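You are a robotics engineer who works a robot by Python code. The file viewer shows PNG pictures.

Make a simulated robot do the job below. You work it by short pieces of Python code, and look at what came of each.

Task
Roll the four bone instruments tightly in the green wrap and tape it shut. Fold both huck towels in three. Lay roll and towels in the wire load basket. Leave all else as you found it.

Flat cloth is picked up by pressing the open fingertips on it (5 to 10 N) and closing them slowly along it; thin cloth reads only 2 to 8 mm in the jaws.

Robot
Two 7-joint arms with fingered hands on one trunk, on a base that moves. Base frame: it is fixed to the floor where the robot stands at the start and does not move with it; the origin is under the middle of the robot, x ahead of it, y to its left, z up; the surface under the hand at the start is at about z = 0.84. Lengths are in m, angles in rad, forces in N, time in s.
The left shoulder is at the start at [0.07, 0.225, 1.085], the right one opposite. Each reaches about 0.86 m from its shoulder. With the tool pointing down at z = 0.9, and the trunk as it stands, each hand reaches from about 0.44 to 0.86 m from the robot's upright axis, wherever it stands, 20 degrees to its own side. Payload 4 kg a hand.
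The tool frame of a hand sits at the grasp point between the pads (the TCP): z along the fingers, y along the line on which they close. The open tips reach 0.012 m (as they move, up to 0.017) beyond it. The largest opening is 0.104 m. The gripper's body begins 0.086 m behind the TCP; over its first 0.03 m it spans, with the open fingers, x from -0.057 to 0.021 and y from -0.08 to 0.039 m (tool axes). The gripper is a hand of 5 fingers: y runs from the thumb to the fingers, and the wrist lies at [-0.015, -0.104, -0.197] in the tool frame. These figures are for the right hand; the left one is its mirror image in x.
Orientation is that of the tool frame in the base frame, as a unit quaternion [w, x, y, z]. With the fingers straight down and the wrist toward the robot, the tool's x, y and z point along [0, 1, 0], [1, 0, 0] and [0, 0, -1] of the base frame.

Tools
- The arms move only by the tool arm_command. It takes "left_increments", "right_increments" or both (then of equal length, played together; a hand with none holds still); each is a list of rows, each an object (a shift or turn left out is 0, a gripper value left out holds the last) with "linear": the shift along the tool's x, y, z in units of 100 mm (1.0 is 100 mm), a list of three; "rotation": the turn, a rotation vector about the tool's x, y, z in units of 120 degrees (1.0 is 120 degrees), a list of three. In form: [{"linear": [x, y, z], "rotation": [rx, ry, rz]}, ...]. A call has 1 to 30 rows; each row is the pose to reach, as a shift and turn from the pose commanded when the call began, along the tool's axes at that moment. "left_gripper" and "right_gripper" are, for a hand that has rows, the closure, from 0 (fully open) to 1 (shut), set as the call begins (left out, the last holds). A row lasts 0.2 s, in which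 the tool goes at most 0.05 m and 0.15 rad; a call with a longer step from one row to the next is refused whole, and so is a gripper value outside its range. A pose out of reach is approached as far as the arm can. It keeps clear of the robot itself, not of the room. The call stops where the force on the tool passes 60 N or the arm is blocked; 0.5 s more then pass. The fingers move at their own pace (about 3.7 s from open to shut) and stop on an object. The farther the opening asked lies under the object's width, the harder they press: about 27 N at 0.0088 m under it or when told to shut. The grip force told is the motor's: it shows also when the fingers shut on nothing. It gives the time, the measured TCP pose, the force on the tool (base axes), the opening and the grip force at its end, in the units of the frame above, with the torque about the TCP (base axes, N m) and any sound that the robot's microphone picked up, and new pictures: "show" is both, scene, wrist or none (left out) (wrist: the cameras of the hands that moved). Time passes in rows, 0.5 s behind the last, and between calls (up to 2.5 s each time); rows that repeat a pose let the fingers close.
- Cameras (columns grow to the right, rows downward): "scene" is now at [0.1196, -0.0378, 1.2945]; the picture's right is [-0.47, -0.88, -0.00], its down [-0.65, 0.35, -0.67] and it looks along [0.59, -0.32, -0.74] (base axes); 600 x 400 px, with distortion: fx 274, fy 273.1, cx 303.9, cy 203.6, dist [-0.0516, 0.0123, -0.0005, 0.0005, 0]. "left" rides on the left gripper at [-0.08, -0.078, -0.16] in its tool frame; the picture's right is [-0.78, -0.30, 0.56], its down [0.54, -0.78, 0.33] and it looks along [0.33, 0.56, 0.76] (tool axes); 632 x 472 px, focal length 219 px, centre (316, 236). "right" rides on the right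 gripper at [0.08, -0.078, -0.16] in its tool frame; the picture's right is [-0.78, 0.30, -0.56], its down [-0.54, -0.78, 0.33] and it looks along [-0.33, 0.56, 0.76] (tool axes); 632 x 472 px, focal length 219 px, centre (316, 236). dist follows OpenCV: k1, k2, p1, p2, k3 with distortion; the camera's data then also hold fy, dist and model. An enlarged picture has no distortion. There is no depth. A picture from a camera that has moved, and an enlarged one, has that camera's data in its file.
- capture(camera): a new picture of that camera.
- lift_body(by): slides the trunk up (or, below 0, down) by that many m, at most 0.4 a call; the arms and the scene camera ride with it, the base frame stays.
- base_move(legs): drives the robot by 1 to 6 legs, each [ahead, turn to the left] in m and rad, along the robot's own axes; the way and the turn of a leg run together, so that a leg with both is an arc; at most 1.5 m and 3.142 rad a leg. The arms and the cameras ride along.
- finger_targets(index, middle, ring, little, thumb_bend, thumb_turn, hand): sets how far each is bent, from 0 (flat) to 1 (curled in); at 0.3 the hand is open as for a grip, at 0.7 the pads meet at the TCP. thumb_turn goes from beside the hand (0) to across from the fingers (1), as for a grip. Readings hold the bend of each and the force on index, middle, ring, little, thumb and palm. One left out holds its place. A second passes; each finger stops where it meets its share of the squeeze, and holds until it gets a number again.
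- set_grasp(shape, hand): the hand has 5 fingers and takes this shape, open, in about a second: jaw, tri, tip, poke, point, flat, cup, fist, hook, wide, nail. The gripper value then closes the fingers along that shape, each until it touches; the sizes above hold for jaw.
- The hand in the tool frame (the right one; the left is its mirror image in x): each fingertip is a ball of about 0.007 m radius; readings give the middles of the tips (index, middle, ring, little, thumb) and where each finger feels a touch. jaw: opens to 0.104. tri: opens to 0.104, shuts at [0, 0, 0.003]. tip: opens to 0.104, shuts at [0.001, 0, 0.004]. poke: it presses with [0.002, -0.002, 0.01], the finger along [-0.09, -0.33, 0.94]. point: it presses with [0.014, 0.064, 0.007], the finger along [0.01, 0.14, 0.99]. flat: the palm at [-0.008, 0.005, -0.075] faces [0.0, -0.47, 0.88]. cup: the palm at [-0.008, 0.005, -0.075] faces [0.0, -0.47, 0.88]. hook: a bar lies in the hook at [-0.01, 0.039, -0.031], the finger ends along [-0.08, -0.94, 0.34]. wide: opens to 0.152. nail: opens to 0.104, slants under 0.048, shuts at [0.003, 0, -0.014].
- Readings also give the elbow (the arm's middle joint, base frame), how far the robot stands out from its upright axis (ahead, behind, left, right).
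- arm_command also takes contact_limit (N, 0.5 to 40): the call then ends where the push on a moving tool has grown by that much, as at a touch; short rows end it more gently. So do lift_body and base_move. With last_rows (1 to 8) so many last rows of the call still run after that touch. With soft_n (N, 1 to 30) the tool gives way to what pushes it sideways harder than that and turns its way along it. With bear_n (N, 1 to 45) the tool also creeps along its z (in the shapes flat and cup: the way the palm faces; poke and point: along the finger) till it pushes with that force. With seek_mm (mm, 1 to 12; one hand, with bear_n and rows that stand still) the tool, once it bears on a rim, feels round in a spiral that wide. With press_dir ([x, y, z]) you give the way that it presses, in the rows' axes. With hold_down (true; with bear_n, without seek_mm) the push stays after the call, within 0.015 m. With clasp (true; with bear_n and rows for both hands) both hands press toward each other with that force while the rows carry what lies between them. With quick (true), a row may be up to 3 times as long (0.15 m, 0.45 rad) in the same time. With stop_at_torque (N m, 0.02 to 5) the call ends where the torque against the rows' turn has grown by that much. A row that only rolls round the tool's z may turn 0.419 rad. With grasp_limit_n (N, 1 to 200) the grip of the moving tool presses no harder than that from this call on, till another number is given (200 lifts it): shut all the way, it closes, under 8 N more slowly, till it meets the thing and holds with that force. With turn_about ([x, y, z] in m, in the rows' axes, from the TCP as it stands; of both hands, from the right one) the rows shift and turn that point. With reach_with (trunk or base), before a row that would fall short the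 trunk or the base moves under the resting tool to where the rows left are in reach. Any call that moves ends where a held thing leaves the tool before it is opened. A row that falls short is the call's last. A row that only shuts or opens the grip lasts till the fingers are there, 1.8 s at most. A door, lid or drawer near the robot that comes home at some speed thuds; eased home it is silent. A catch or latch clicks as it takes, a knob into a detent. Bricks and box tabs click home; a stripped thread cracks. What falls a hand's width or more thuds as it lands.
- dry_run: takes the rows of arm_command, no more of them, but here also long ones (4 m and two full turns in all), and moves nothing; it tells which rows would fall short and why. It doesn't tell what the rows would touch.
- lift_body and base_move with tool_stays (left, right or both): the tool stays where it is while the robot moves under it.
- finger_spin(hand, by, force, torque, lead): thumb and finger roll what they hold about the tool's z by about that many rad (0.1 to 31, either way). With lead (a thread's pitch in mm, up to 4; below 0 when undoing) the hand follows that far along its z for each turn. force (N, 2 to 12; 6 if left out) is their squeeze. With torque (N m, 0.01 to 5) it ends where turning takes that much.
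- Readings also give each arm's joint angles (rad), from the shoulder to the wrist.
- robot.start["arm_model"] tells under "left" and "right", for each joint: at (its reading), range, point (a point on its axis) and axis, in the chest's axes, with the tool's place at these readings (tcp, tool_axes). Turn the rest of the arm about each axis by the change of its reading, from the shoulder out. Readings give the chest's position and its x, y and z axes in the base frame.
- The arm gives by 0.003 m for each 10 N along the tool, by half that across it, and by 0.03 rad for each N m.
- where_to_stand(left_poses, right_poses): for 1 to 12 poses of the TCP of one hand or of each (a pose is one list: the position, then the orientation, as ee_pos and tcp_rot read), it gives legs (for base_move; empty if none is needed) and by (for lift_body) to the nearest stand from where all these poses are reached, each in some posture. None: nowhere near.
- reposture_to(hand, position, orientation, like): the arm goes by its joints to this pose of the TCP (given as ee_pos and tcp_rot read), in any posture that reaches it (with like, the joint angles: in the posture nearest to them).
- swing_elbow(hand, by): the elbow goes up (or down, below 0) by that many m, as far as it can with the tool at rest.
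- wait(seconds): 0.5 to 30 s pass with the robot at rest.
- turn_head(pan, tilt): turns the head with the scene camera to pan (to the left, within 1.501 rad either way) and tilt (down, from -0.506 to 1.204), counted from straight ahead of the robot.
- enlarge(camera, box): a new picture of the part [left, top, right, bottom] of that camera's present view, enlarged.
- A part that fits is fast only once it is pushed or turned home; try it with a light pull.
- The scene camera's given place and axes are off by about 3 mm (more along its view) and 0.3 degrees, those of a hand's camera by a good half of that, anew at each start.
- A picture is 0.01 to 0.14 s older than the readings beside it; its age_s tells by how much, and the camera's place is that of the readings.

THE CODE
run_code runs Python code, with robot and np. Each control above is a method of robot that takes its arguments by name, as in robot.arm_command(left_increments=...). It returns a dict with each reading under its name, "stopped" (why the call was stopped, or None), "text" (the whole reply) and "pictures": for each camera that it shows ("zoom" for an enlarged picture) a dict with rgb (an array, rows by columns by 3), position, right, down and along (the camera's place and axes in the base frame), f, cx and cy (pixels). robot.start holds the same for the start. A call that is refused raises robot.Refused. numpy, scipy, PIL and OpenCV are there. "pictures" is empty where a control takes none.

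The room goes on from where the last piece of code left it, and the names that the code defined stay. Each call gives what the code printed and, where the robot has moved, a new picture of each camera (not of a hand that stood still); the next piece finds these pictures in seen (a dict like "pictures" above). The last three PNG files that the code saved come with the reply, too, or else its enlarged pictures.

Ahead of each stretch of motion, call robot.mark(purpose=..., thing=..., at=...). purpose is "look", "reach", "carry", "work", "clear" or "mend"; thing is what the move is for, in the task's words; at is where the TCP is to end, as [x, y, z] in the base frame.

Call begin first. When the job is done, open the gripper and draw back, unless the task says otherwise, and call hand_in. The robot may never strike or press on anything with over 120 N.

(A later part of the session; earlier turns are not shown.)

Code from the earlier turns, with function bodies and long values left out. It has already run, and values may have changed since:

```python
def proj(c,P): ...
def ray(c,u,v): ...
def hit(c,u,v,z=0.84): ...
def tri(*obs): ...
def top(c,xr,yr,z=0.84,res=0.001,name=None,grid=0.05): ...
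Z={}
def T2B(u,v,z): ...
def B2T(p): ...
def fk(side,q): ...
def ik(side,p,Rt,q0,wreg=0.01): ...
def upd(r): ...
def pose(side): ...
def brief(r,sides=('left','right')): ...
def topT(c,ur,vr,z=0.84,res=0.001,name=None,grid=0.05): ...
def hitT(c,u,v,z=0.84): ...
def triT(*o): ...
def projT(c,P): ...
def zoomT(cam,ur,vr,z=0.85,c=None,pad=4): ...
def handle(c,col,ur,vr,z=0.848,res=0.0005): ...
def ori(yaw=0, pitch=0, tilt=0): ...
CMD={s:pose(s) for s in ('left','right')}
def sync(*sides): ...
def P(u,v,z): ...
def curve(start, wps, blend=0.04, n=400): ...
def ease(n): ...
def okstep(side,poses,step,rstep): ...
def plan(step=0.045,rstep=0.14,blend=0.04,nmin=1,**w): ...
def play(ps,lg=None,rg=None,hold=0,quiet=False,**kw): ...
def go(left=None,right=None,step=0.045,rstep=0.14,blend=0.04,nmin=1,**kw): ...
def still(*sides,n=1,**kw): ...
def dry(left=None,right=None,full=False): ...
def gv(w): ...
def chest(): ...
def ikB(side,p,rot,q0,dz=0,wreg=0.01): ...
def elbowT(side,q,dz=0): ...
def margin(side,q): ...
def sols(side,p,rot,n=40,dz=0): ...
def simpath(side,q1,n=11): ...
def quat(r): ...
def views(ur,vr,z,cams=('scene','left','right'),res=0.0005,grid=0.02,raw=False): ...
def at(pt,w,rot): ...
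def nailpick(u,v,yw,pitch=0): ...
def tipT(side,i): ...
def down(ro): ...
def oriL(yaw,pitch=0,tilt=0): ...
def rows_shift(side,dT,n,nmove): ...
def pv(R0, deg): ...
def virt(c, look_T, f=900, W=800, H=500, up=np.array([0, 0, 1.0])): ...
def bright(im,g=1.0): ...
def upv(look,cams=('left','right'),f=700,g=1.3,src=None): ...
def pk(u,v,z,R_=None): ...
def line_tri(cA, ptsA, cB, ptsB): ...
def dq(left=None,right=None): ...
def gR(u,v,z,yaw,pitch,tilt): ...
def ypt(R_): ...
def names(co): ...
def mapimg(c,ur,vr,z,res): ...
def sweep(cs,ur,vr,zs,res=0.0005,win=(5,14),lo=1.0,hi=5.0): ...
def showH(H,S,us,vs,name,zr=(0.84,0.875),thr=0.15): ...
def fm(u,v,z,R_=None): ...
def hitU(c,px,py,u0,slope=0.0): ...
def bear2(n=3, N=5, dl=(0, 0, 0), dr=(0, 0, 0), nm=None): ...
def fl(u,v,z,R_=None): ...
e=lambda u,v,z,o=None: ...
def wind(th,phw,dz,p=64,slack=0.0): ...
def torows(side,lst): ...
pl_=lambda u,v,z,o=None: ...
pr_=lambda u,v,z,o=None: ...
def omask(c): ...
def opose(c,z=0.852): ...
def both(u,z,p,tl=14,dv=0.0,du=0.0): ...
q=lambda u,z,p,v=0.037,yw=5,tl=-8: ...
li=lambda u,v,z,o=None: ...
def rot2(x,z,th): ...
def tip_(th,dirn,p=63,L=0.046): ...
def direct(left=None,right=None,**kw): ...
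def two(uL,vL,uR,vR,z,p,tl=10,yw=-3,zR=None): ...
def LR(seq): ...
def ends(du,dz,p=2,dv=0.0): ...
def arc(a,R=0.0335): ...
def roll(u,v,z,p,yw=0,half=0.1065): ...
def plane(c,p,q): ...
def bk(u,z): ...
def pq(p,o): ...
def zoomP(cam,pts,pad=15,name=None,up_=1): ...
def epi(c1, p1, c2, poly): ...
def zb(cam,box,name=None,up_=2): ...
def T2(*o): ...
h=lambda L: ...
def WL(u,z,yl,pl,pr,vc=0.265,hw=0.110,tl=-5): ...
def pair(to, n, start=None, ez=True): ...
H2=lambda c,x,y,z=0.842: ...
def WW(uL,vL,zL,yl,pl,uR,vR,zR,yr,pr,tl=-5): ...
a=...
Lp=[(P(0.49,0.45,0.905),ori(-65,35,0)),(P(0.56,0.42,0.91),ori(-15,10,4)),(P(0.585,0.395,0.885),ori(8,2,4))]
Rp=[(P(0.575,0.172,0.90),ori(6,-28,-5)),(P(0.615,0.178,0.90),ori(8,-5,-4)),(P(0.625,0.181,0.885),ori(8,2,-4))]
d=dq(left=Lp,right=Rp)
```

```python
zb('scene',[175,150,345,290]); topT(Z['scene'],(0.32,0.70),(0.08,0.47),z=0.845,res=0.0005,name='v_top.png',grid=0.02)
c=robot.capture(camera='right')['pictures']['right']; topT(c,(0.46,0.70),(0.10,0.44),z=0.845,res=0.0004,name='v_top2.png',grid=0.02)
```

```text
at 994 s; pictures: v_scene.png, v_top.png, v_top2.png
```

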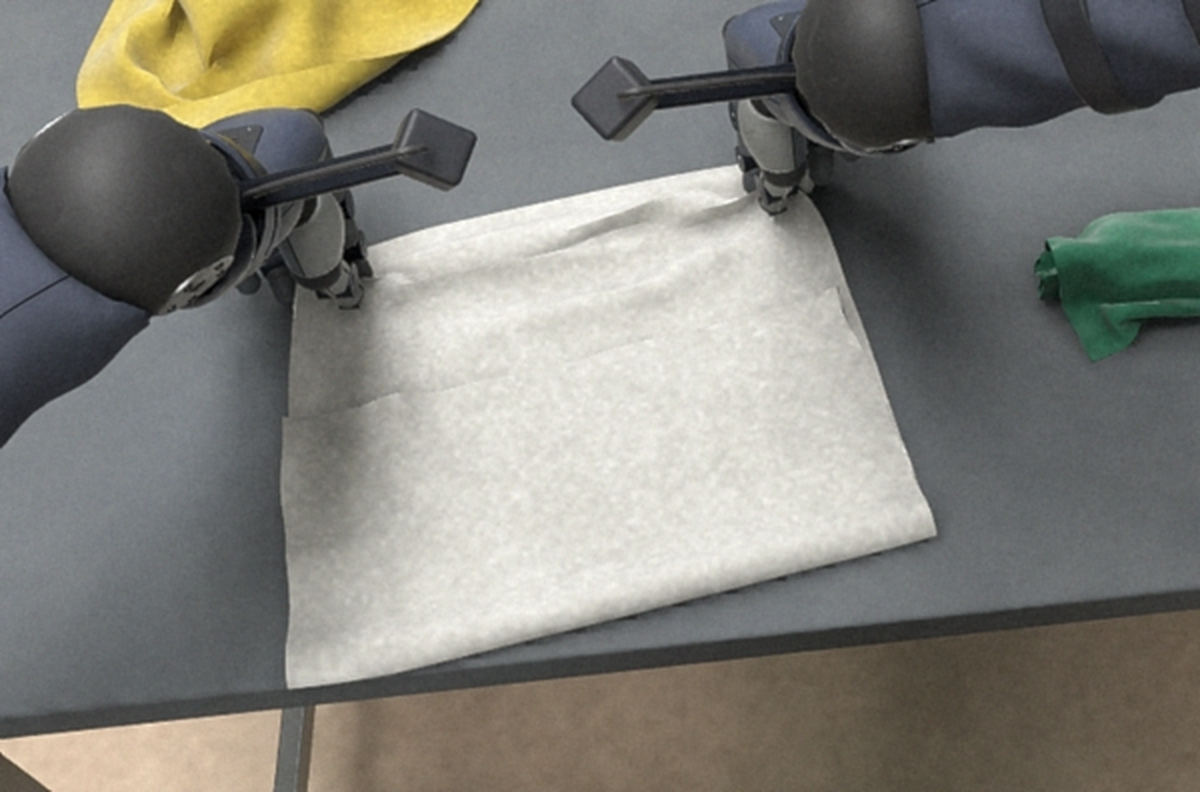

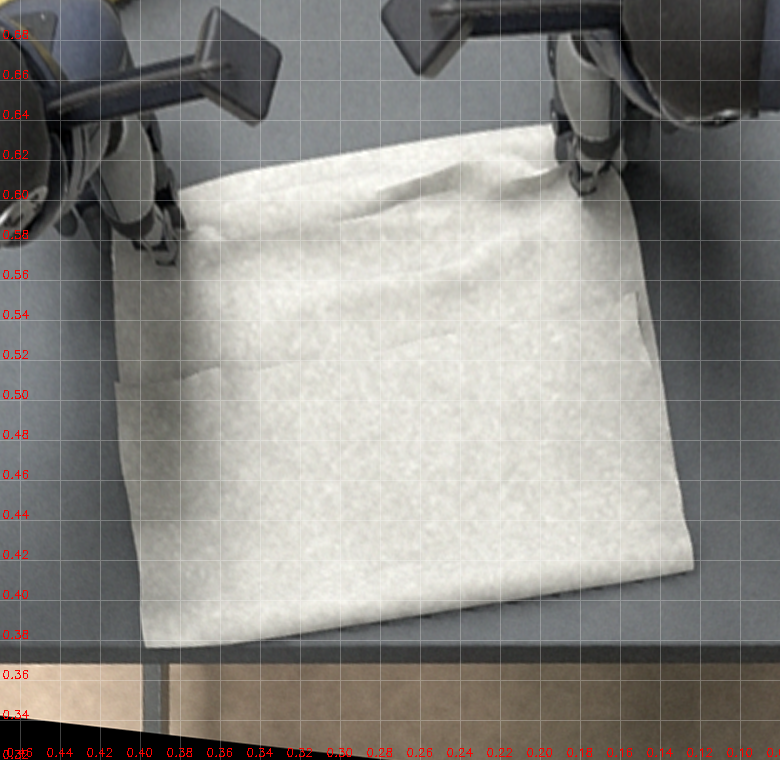

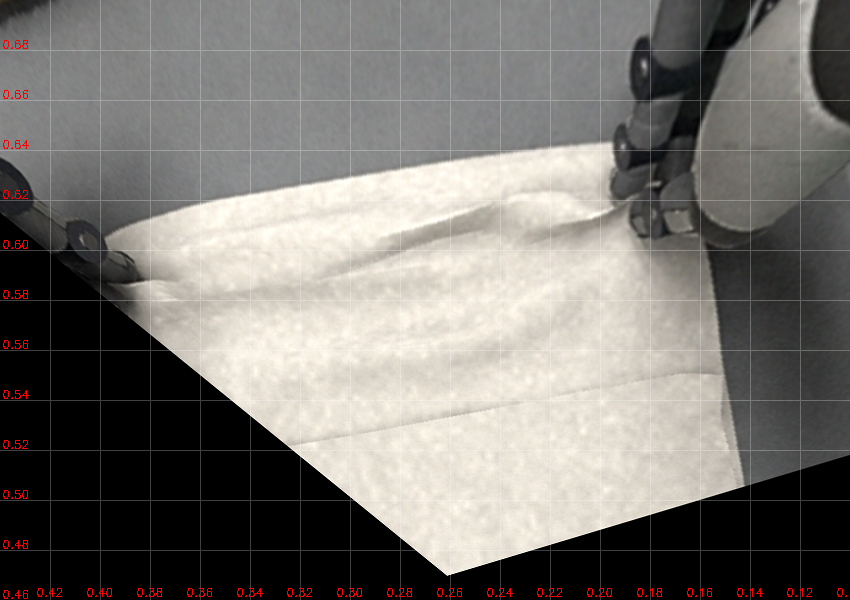

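```python
def arc2(A0,A1,B0,B1,h,p0,p1,yaw,tl0,tl1,n,z0=0.857,z1=0.866):
    out=[]
    for k in range(1,n+1):
        th=np.pi*k/n; s=(1-np.cos(th))/2; s=0.75*s+0.25*k/n
        z=z0*(1-s)+z1*s+h*np.sin(th)
        a=np.array(A0)*(1-s)+np.array(A1)*s; b=np.array(B0)*(1-s)+np.array(B1)*s
        t=k/n; p=p0+(p1-p0)*t; tl=tl0+(tl1-tl0)*t
        out.append(((P(*a,z),ori(yaw,p,tl)),(P(*b,z),ori(yaw,p,-tl))))
    return out
f2=arc2((0.583,0.394),(0.432,0.379),(0.6217,0.1823),(0.471,0.165),0.048,2,45,8,4,6,22)
d=dq(**LR(f2)); print(d)
if 'every' in d:
    robot.mark(purpose='work',thing='white huck towel',at=P(0.452,0.272,0.866).tolist())
    direct(**LR(f2))
    zb('scene',[175,160,345,290]); topT(Z['scene'],(0.32,0.62),(0.08,0.47),z=0.848,res=0.0005,name='v_top.png',grid=0.02)
```

```text
every row is in reach
t 998.5 stopped None
  left T [0.433  0.3788 0.8633] F [-2.7, -0.9, 2.2] w 0.0 g 24.4 ff [0.0, 0.0, 0.0, 0.0, 0.0, 0.0] q [0.073, 0.827, -1.122, 2.119, -1.087, -1.222, 1.792]
  right T [0.4716 0.1644 0.8629] F [-1.6, 0.8, 0.8] w 0.0 g 25.3 ff [0.1, 0.0, 0.1, 0.1, 0.0, 0.1] q [1.08, 0.478, -2.171, 1.957, -0.672, -1.529, 2.135]
at 999 s; pictures: scene, right, left, v_scene.png, v_top.png
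```

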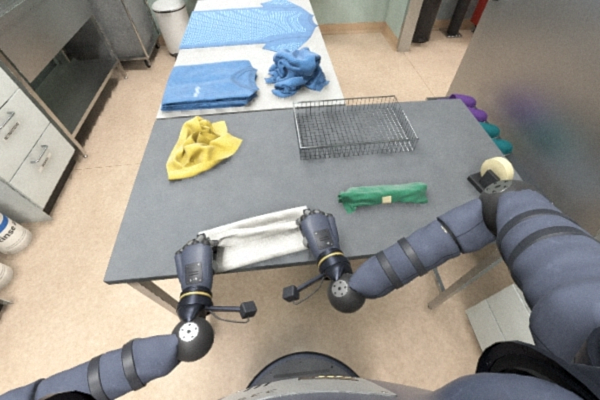

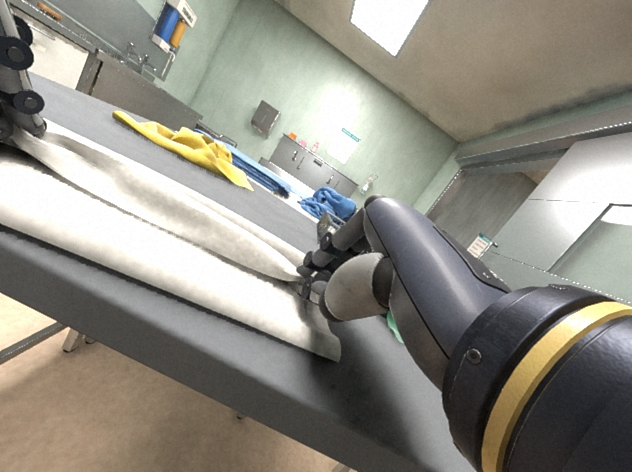

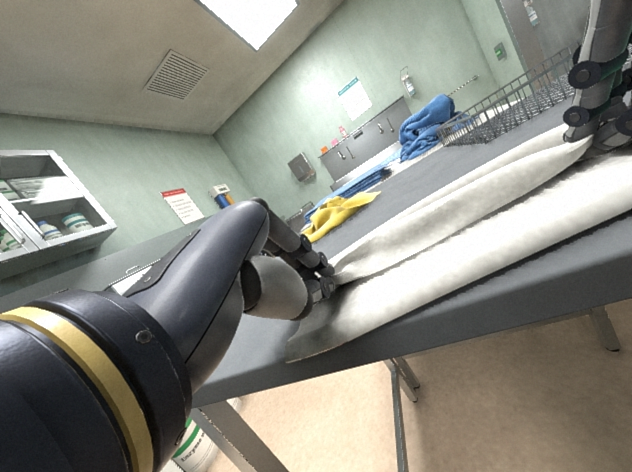

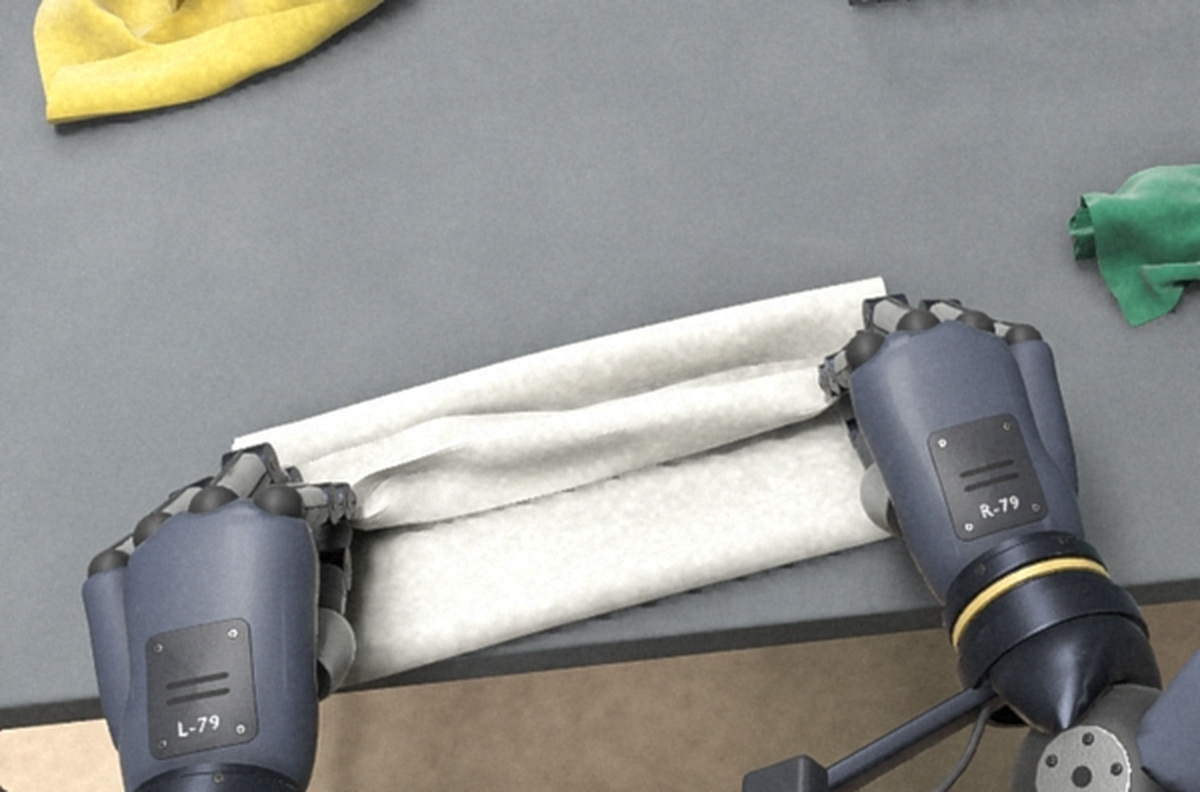

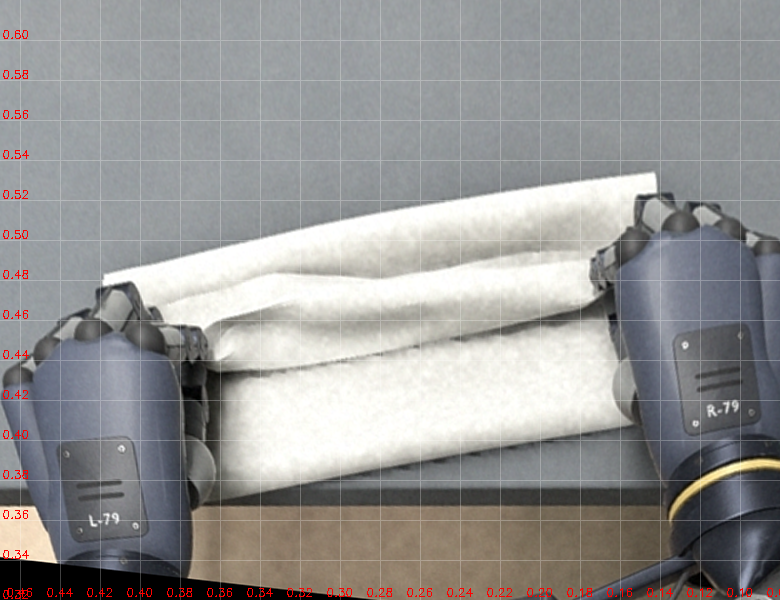

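```python
def tw(uL,vL,uR,vR,z,p,yaw=8,tl=6): return (P(uL,vL,z),ori(yaw,p,tl)),(P(uR,vR,z),ori(yaw,p,-tl))
robot.mark(purpose='clear',thing='white huck towel',at=P(0.39,0.264,0.872).tolist())
direct(**LR([tw(0.437,0.3795,0.474,0.165,0.866,45),tw(0.441,0.380,0.477,0.1655,0.866,45)]))
e8=np.array([np.cos(np.radians(8)),np.sin(np.radians(8))])
def bk(d,z,p): return tw(0.441-d*e8[0],0.380-d*e8[1],0.477-d*e8[0],0.1655-d*e8[1],z,p)
seq=[bk(0,0.867,45),bk(0,0.868,45),bk(0.003,0.869,44)]+[bk(0.003+0.008*k,0.869,44-1.0*k) for k in range(1,5)]
direct(**LR(seq),lg=gv(0.013),rg=gv(0.013))
zb('scene',[175,160,345,290]); zb('right',[120,170,380,370]); zb('left',[250,170,510,370]);
```

```text
t 999.5 stopped None
  left T [0.4409 0.3805 0.8667] F [-1.8, 0.8, 0.8] w 0.0 g 25.4 ff [0.1, 0.1, 0.0, 0.1, 0.1, 0.1] q [0.105, 0.834, -1.131, 2.117, -1.061, -1.223, 1.792]
  right T [0.477  0.1652 0.8658] F [-2.4, 0.2, -1.0] w 0.0 g 25.0 ff [0.1, 0.0, 0.0, 0.0, 0.0, 0.1] q [1.086, 0.476, -2.164, 1.948, -0.67, -1.522, 2.131]
t 1001.4 stopped None
  left T [0.4062 0.3749 0.8686] F [-1.6, 0.4, 2.5] w 0.014 g 0.1 ff [0.0, 0.0, 0.0, 0.0, 0.0, 0.0] q [0.049, 0.864, -1.14, 2.224, -1.009, -1.262, 1.731]
  right T [0.4421 0.1608 0.8693] F [0.0, -1.1, 0.8] w 0.0128 g 0.0 ff [0.0, 0.1, 0.0, 0.1, 0.0, 0.0] q [1.082, 0.506, -2.173, 2.073, -0.618, -1.567, 2.079]
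at 1001 s; pictures: scene, right, left, v_scene.png, v_right.png, v_left.png
```

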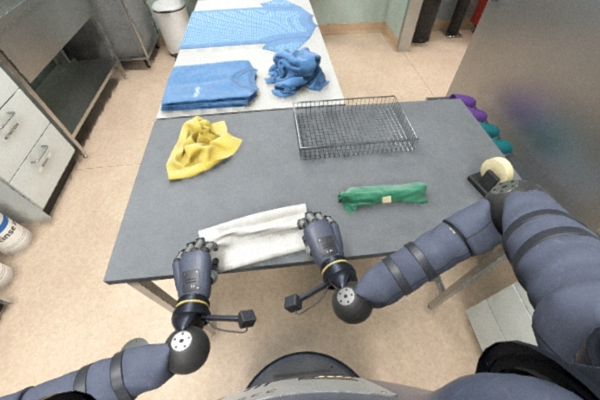

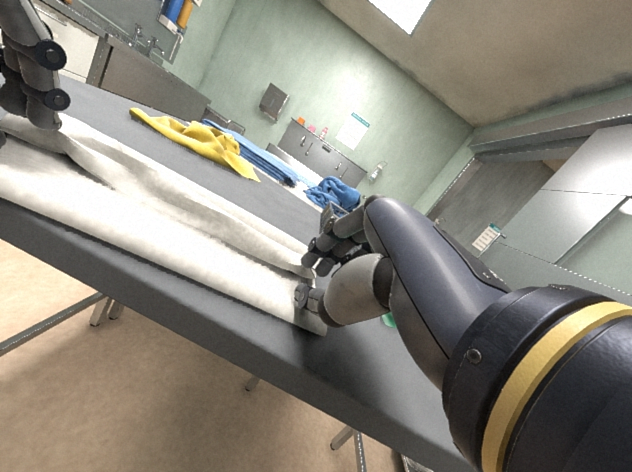

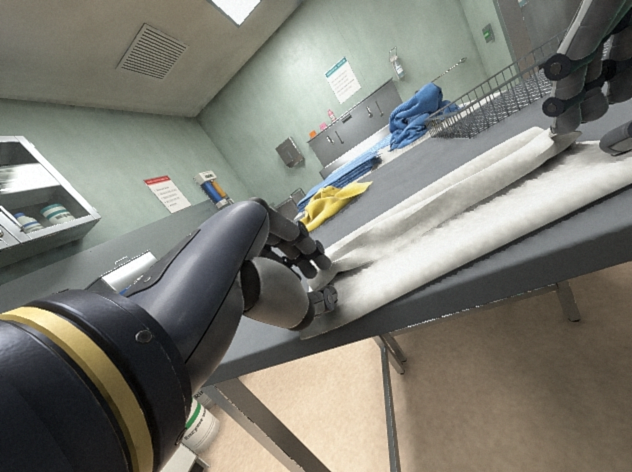

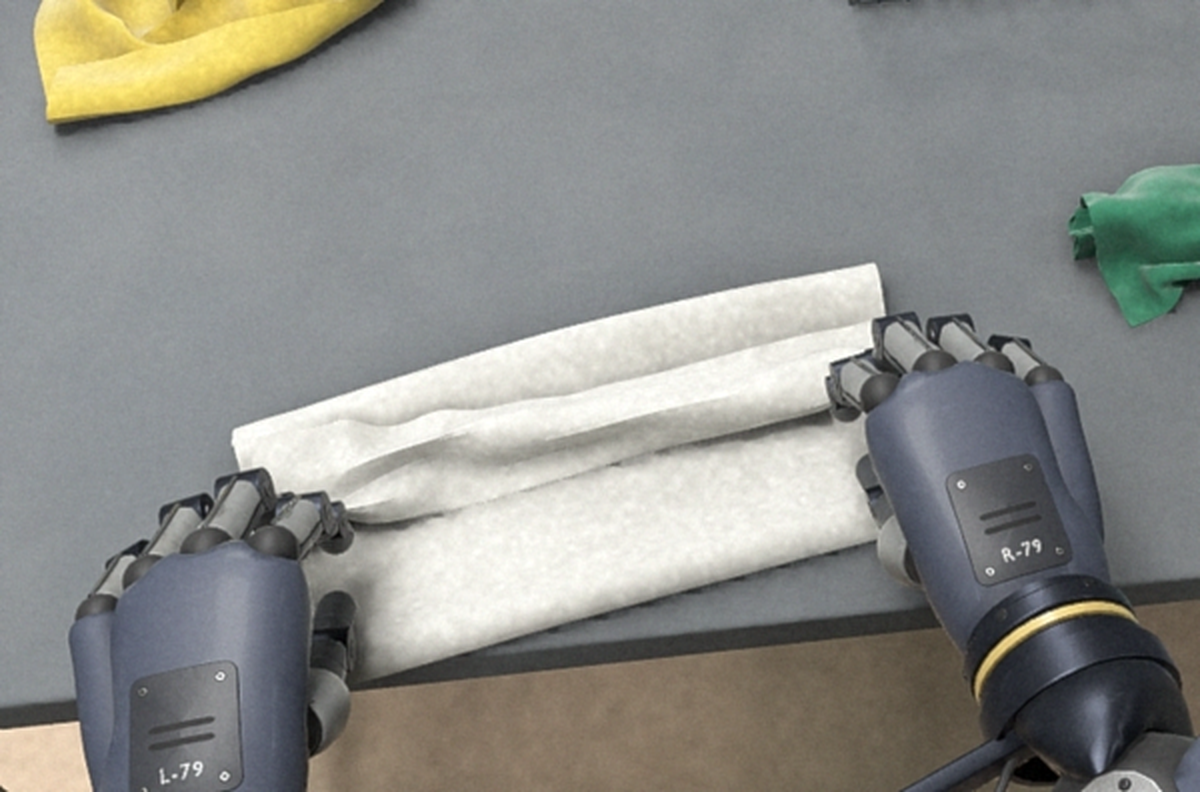

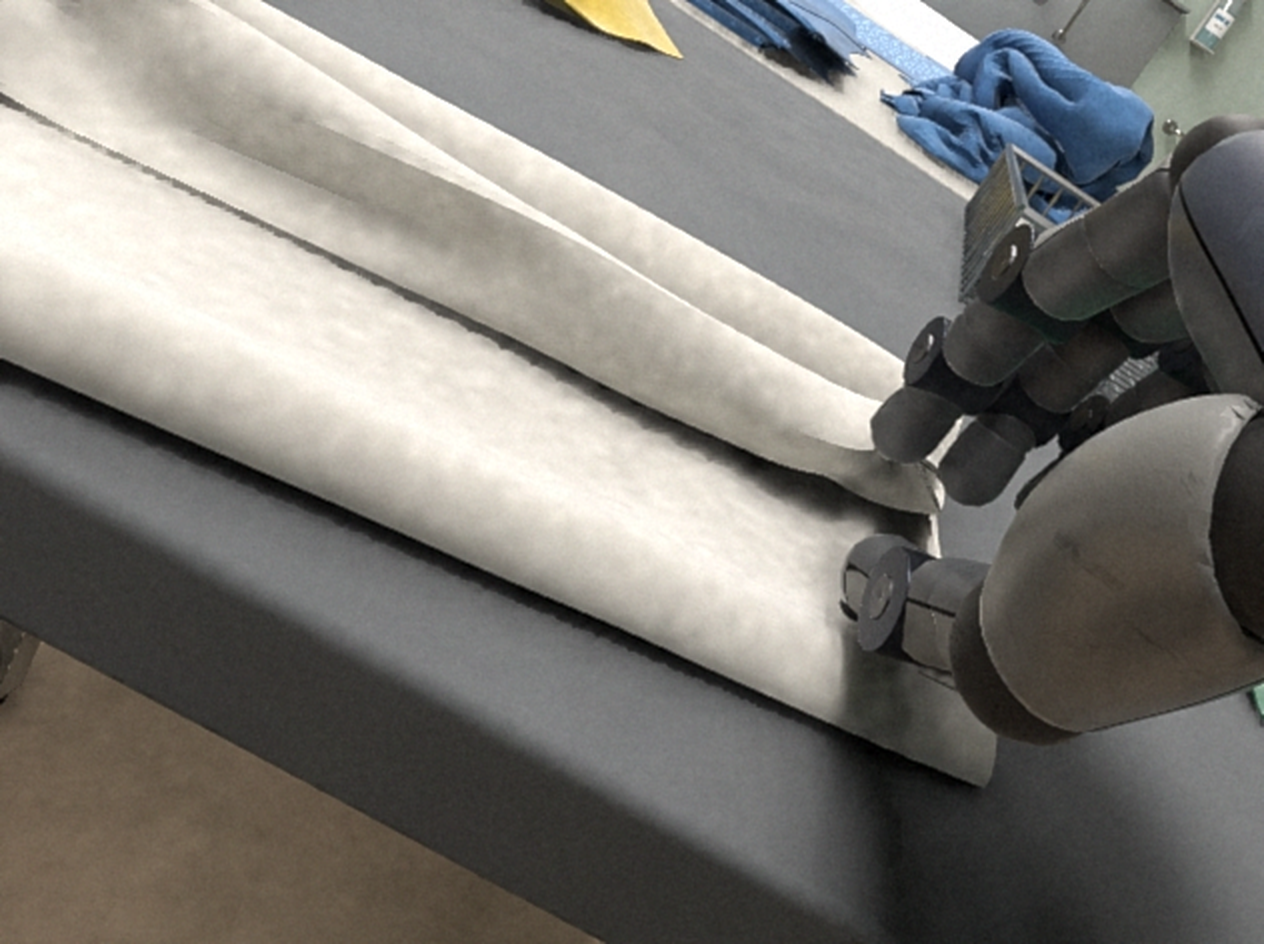

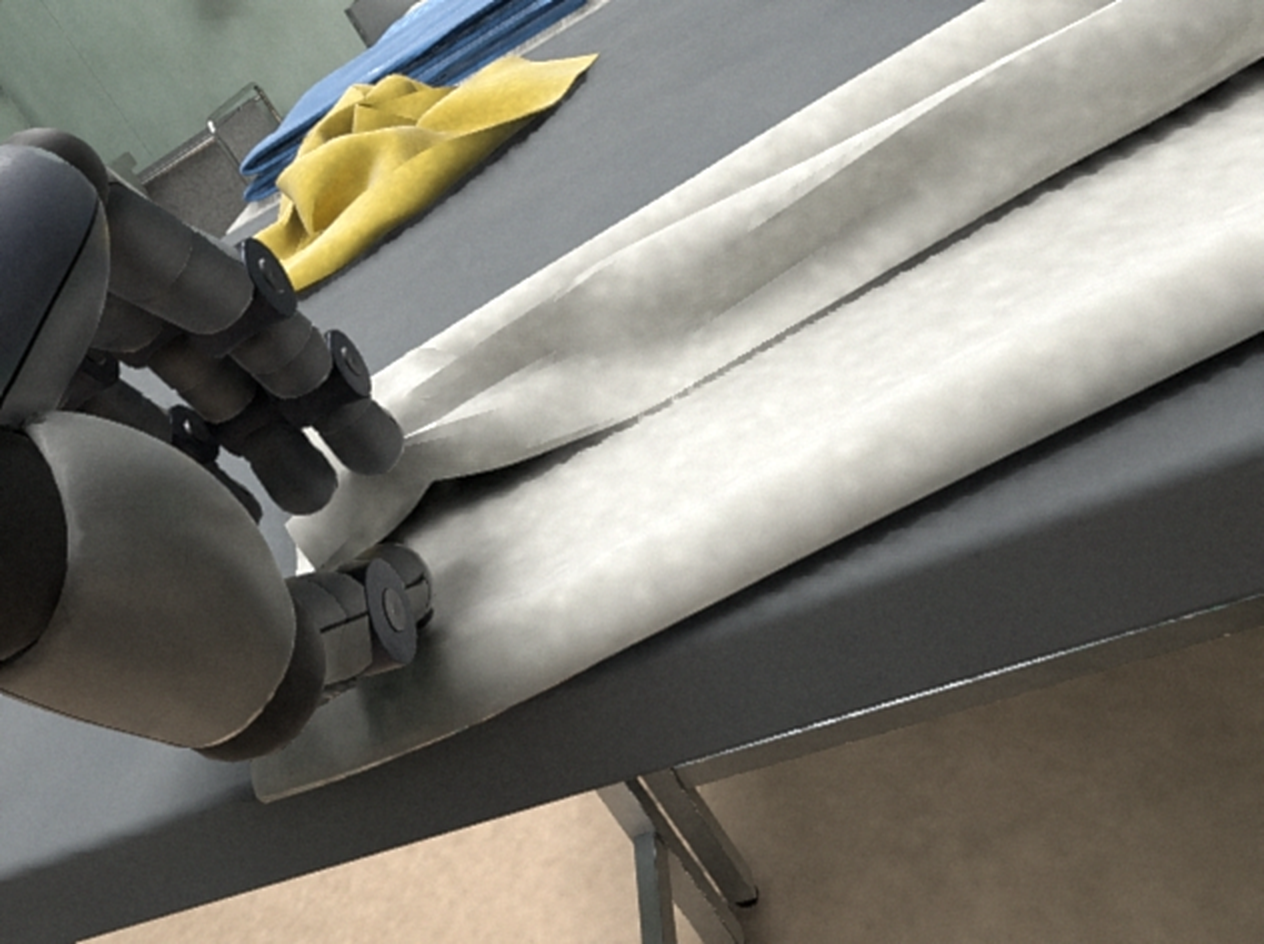

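```python
zb('scene',[195,195,315,275]); topT(Z['scene'],(0.35,0.57),(0.11,0.44),z=0.856,res=0.0003,name='v_top.png',grid=0.02)
Zs=Z['scene']
zb('left',[300,100,600,330]);
```

```text
at 1001 s; pictures: v_scene.png, v_top.png, v_left.png
```

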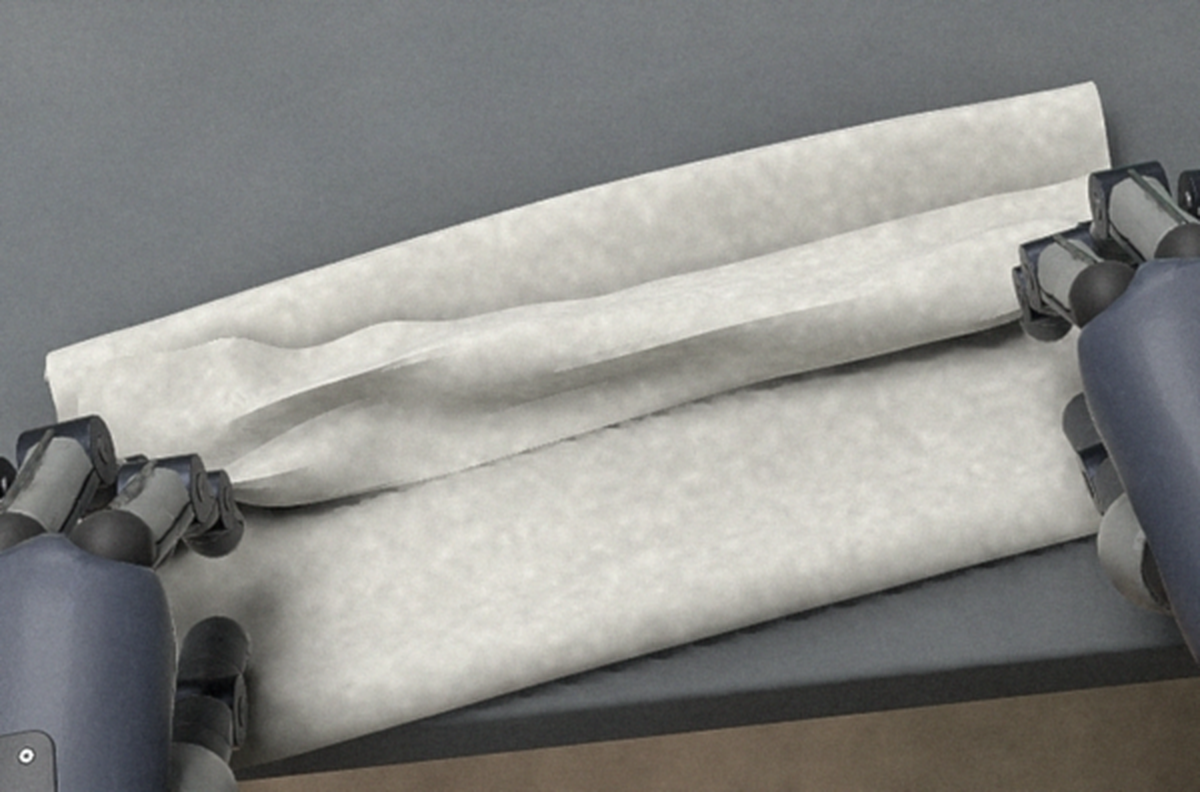

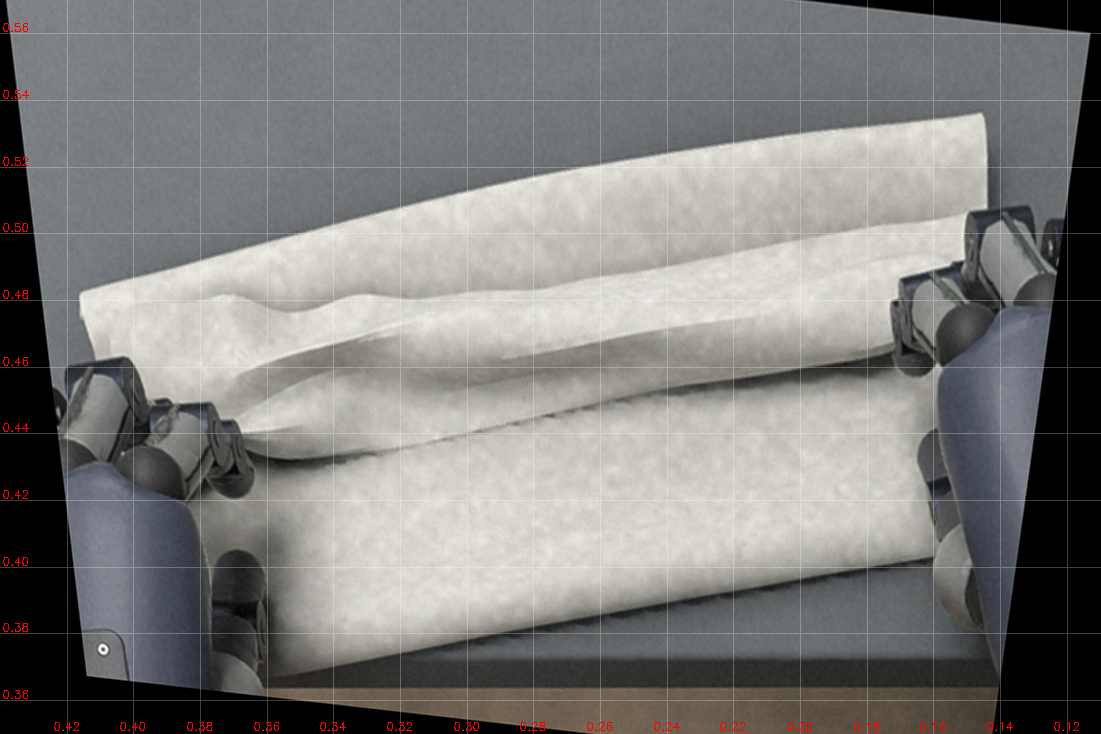

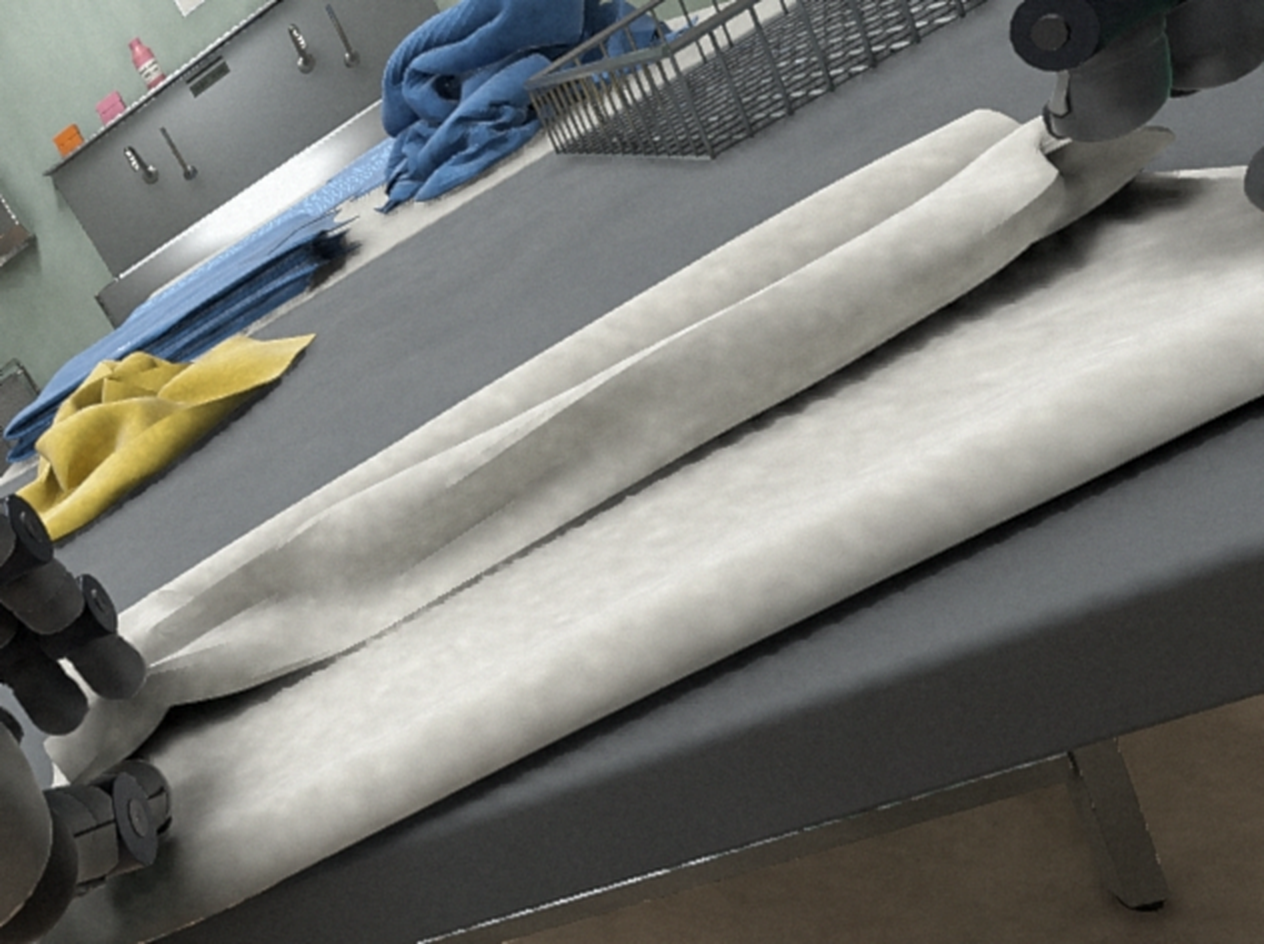

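```python
robot.mark(purpose='work',thing='white huck towel',at=P(0.49,0.265,0.866).tolist())
s=[tw(0.408,0.373,0.444,0.162,0.895,32),tw(0.468,0.360,0.502,0.171,0.895,8,tl=7),tw(0.473,0.358,0.507,0.172,0.872,5,tl=7)]
d=dq(**LR(s)); print(d)
if 'every' in d:
    go(**LR(s),step=0.02,blend=0.02,lg=gv(0.007),rg=gv(0.007))
    print([tipT(s_,i).round(4) for s_ in ('left','right') for i in (0,1,4)])
    zb('left',[280,190,480,340]); zb('right',[150,190,350,340]); zb('scene',[195,185,325,275]);
```

```text
every row is in reach
t 1003.1 stopped None
  left T [0.4724 0.3579 0.8721] F [-3.9, 0.0, 0.9] w 0.0068 g 0.0 ff [0.0, 0.0, 0.0, 0.0, 0.1, 0.0] q [0.438, 0.763, -0.916, 2.161, 0.171, -1.37, 1.258]
  right T [0.5074 0.1722 0.8717] F [-3.0, 1.0, -0.4] w 0.006 g 0.0 ff [0.0, 0.0, 0.0, 0.1, 0.0, 0.1] q [1.381, 0.504, -1.95, 1.911, 0.426, -1.051, 1.756]
[array([0.4842, 0.3529, 0.8697]), array([0.4822, 0.3693, 0.8674]), array([0.4612, 0.3557, 0.8685]), array([0.5172, 0.18  , 0.8692]), array([0.519 , 0.1629, 0.8666]), array([0.4966, 0.171 , 0.8687])]
at 1003 s; pictures: scene, right, left, v_left.png, v_right.png, v_scene.png
```

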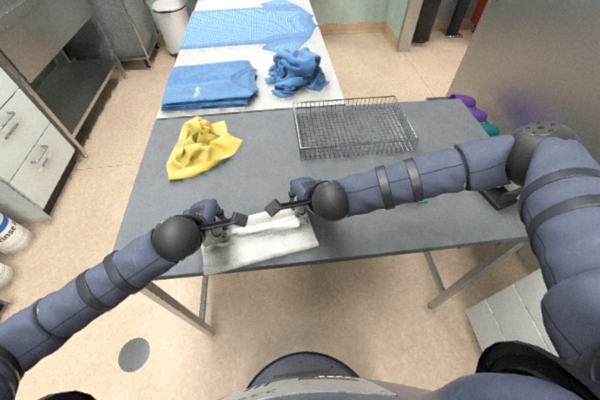

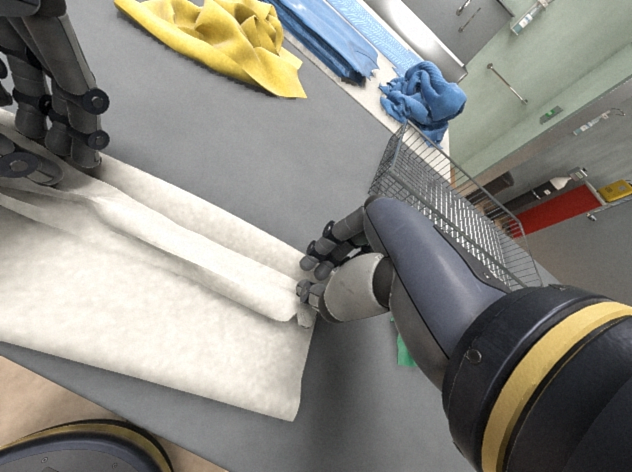

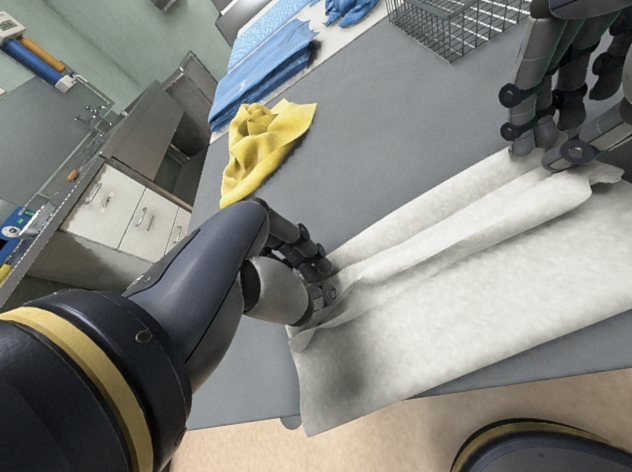

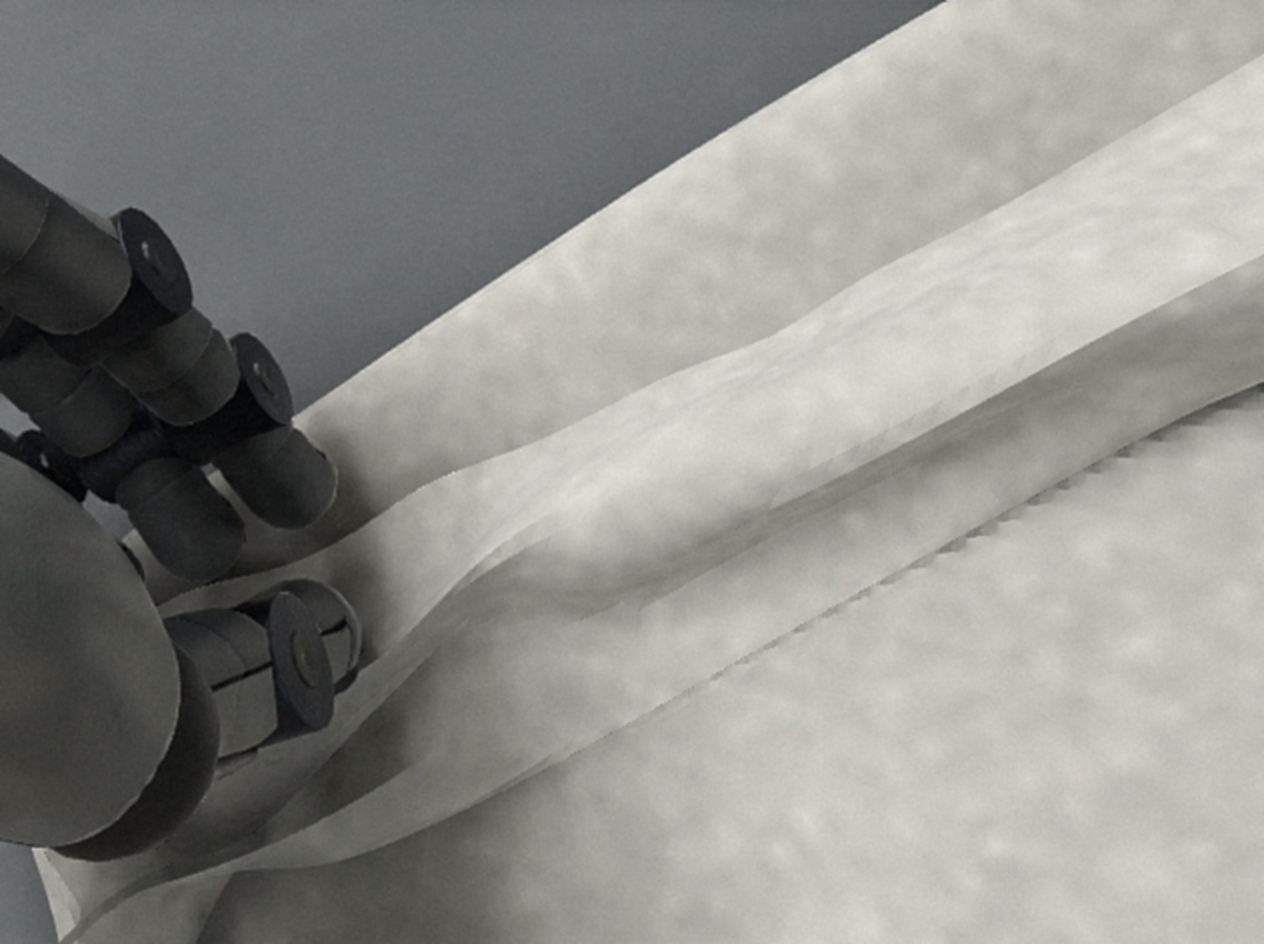

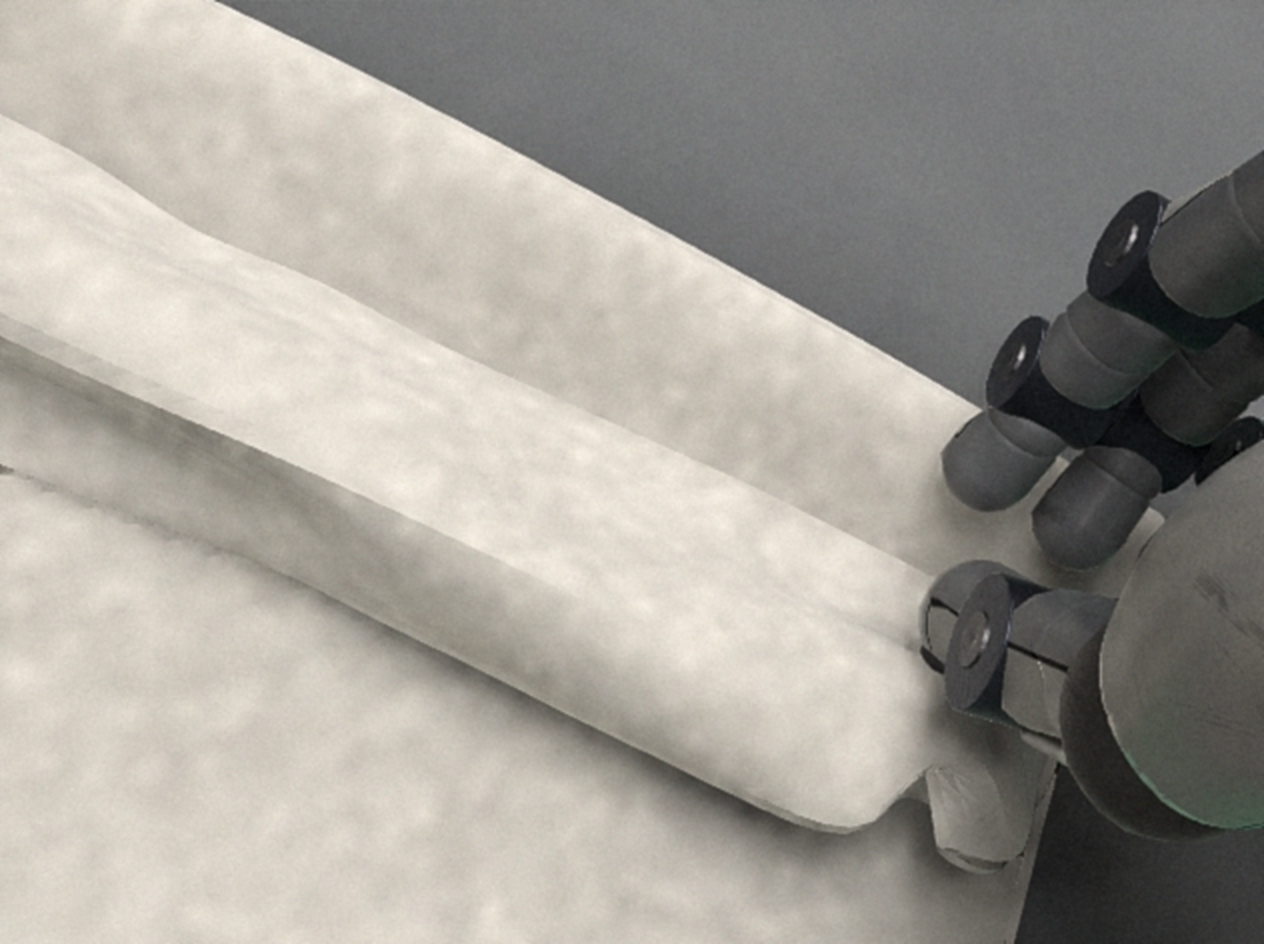

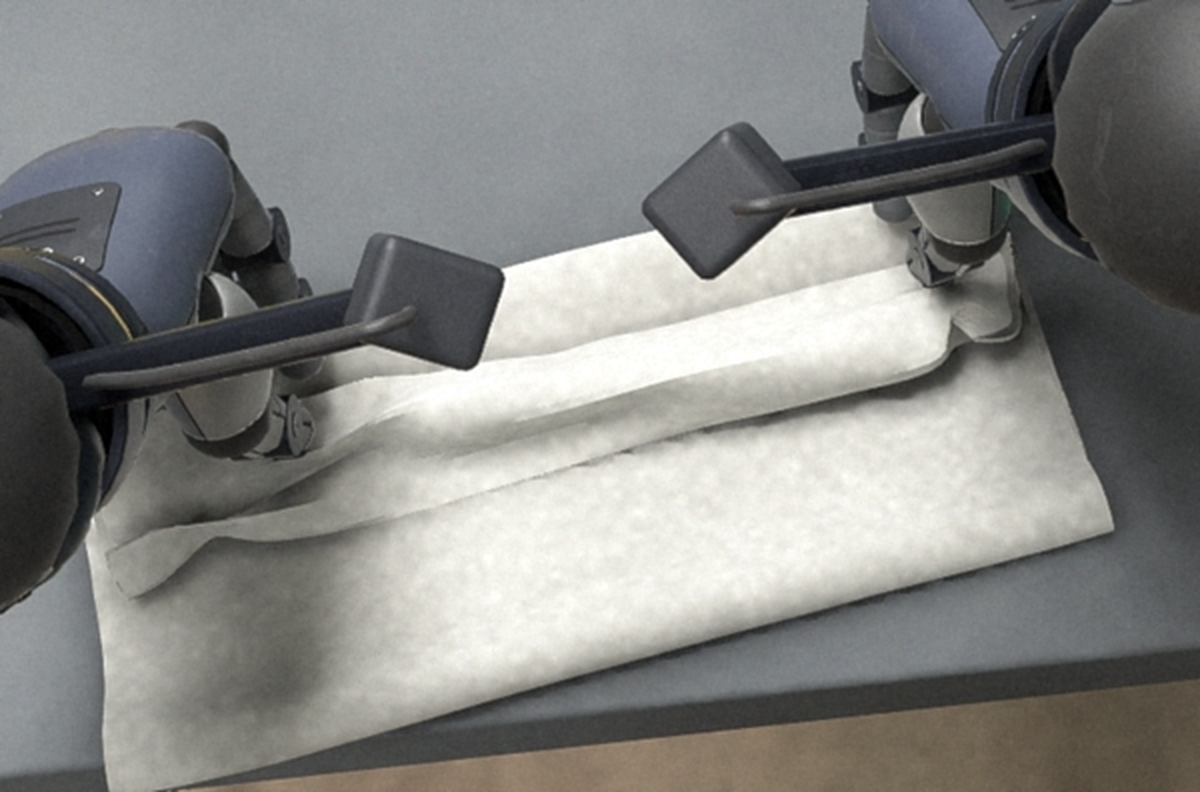

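```python
robot.mark(purpose='work',thing='white huck towel',at=P(0.45,0.26,0.858).tolist())
go(**LR([tw(0.473,0.358,0.507,0.172,0.859,5,tl=7)]),step=0.007)
still('left','right',n=3,bear_n=4); sync()
z0=B2T(CMD['left'][0])[2]; print(z0,[tipT(s_,i).round(4) for s_ in ('left','right') for i in (0,1,4)])
def spread(w0,w1,A,B,z,p0,p1,yaw=8,tl=7,sgn=1):
    n=int(np.ceil((w1-w0)/0.104*3.7/0.2)); e=np.array([np.cos(np.radians(yaw)),np.sin(np.radians(yaw))]); out=[]
    for k in range(1,n+1):
        t=k/n; d=sgn*(w1-w0)/2*t
        out.append(tw(*(np.array(A)-d*e),*(np.array(B)-d*e),z,p0+(p1-p0)*t,yaw,tl))
    return out
direct(**LR(spread(0.007,0.055,(0.473,0.358),(0.507,0.172),z0,5,3)),lg=gv(0.055),rg=gv(0.055),bear_n=4); sync()
print([tipT(s_,i).round(4) for s_ in ('left','right') for i in (0,1,4)])
zb('left',[280,190,520,370]); zb('right',[110,190,350,370]); zb('scene',[195,185,325,285]);
```

```text
t 1004.0 stopped None
  left T [0.4737 0.3581 0.8584] F [-2.5, -0.2, 0.6] w 0.0068 g 0.0 ff [0.0, 0.0, 0.1, 0.1, 0.0, 0.0] q [0.428, 0.763, -0.937, 2.129, 0.145, -1.332, 1.272]
  right T [0.5067 0.1722 0.8593] F [-1.5, 0.9, 0.2] w 0.006 g 0.1 ff [0.0, 0.0, 0.0, 0.0, 0.0, 0.0] q [1.349, 0.497, -1.953, 1.892, 0.393, -1.044, 1.766]
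t 1005.0 stopped None
  left T [0.4727 0.3578 0.8574] F [-3.1, 0.3, 2.5] w 0.0064 g 0.0 ff [0.0, 0.1, 0.0, 0.0, 0.1, 0.1] q [0.421, 0.759, -0.939, 2.129, 0.127, -1.332, 1.281]
  right T [0.5069 0.1725 0.8558] F [-1.3, 0.5, 3.0] w 0.0076 g 0.2 ff [0.1, 0.1, 0.0, 0.0, 0.0, 0.0] q [1.34, 0.49, -1.955, 1.883, 0.377, -1.051, 1.768]
0.8574 [array([0.4846, 0.3528, 0.8551]), array([0.4818, 0.3686, 0.8532]), array([0.4616, 0.3555, 0.8537]), array([0.5167, 0.1803, 0.8533]), array([0.5193, 0.1633, 0.8529]), array([0.4961, 0.1714, 0.8527])]
t 1007.3 stopped None
  left T [0.4497 0.3545 0.8542] F [-1.3, -0.4, 4.2] w 0.0308 g 1.0 ff [0.0, 0.1, 0.1, 0.0, 0.0, 0.0] q [0.393, 0.763, -0.942, 2.176, 0.136, -1.382, 1.292]
  right T [0.4834 0.1695 0.8553] F [-0.4, 0.1, 5.3] w 0.0528 g 0.1 ff [0.1, 0.0, 0.0, 0.0, 0.0, 0.0] q [1.332, 0.518, -1.95, 1.946, 0.398, -1.075, 1.77]
[array([0.4701, 0.3505, 0.8518]), array([0.4753, 0.3693, 0.8514]), array([0.4321, 0.3503, 0.8513]), array([0.5164, 0.1811, 0.8544]), array([0.5194, 0.1642, 0.852 ]), array([0.4515, 0.1647, 0.8517])]
at 1007 s; pictures: scene, right, left, v_left.png, v_right.png, v_scene.png
```

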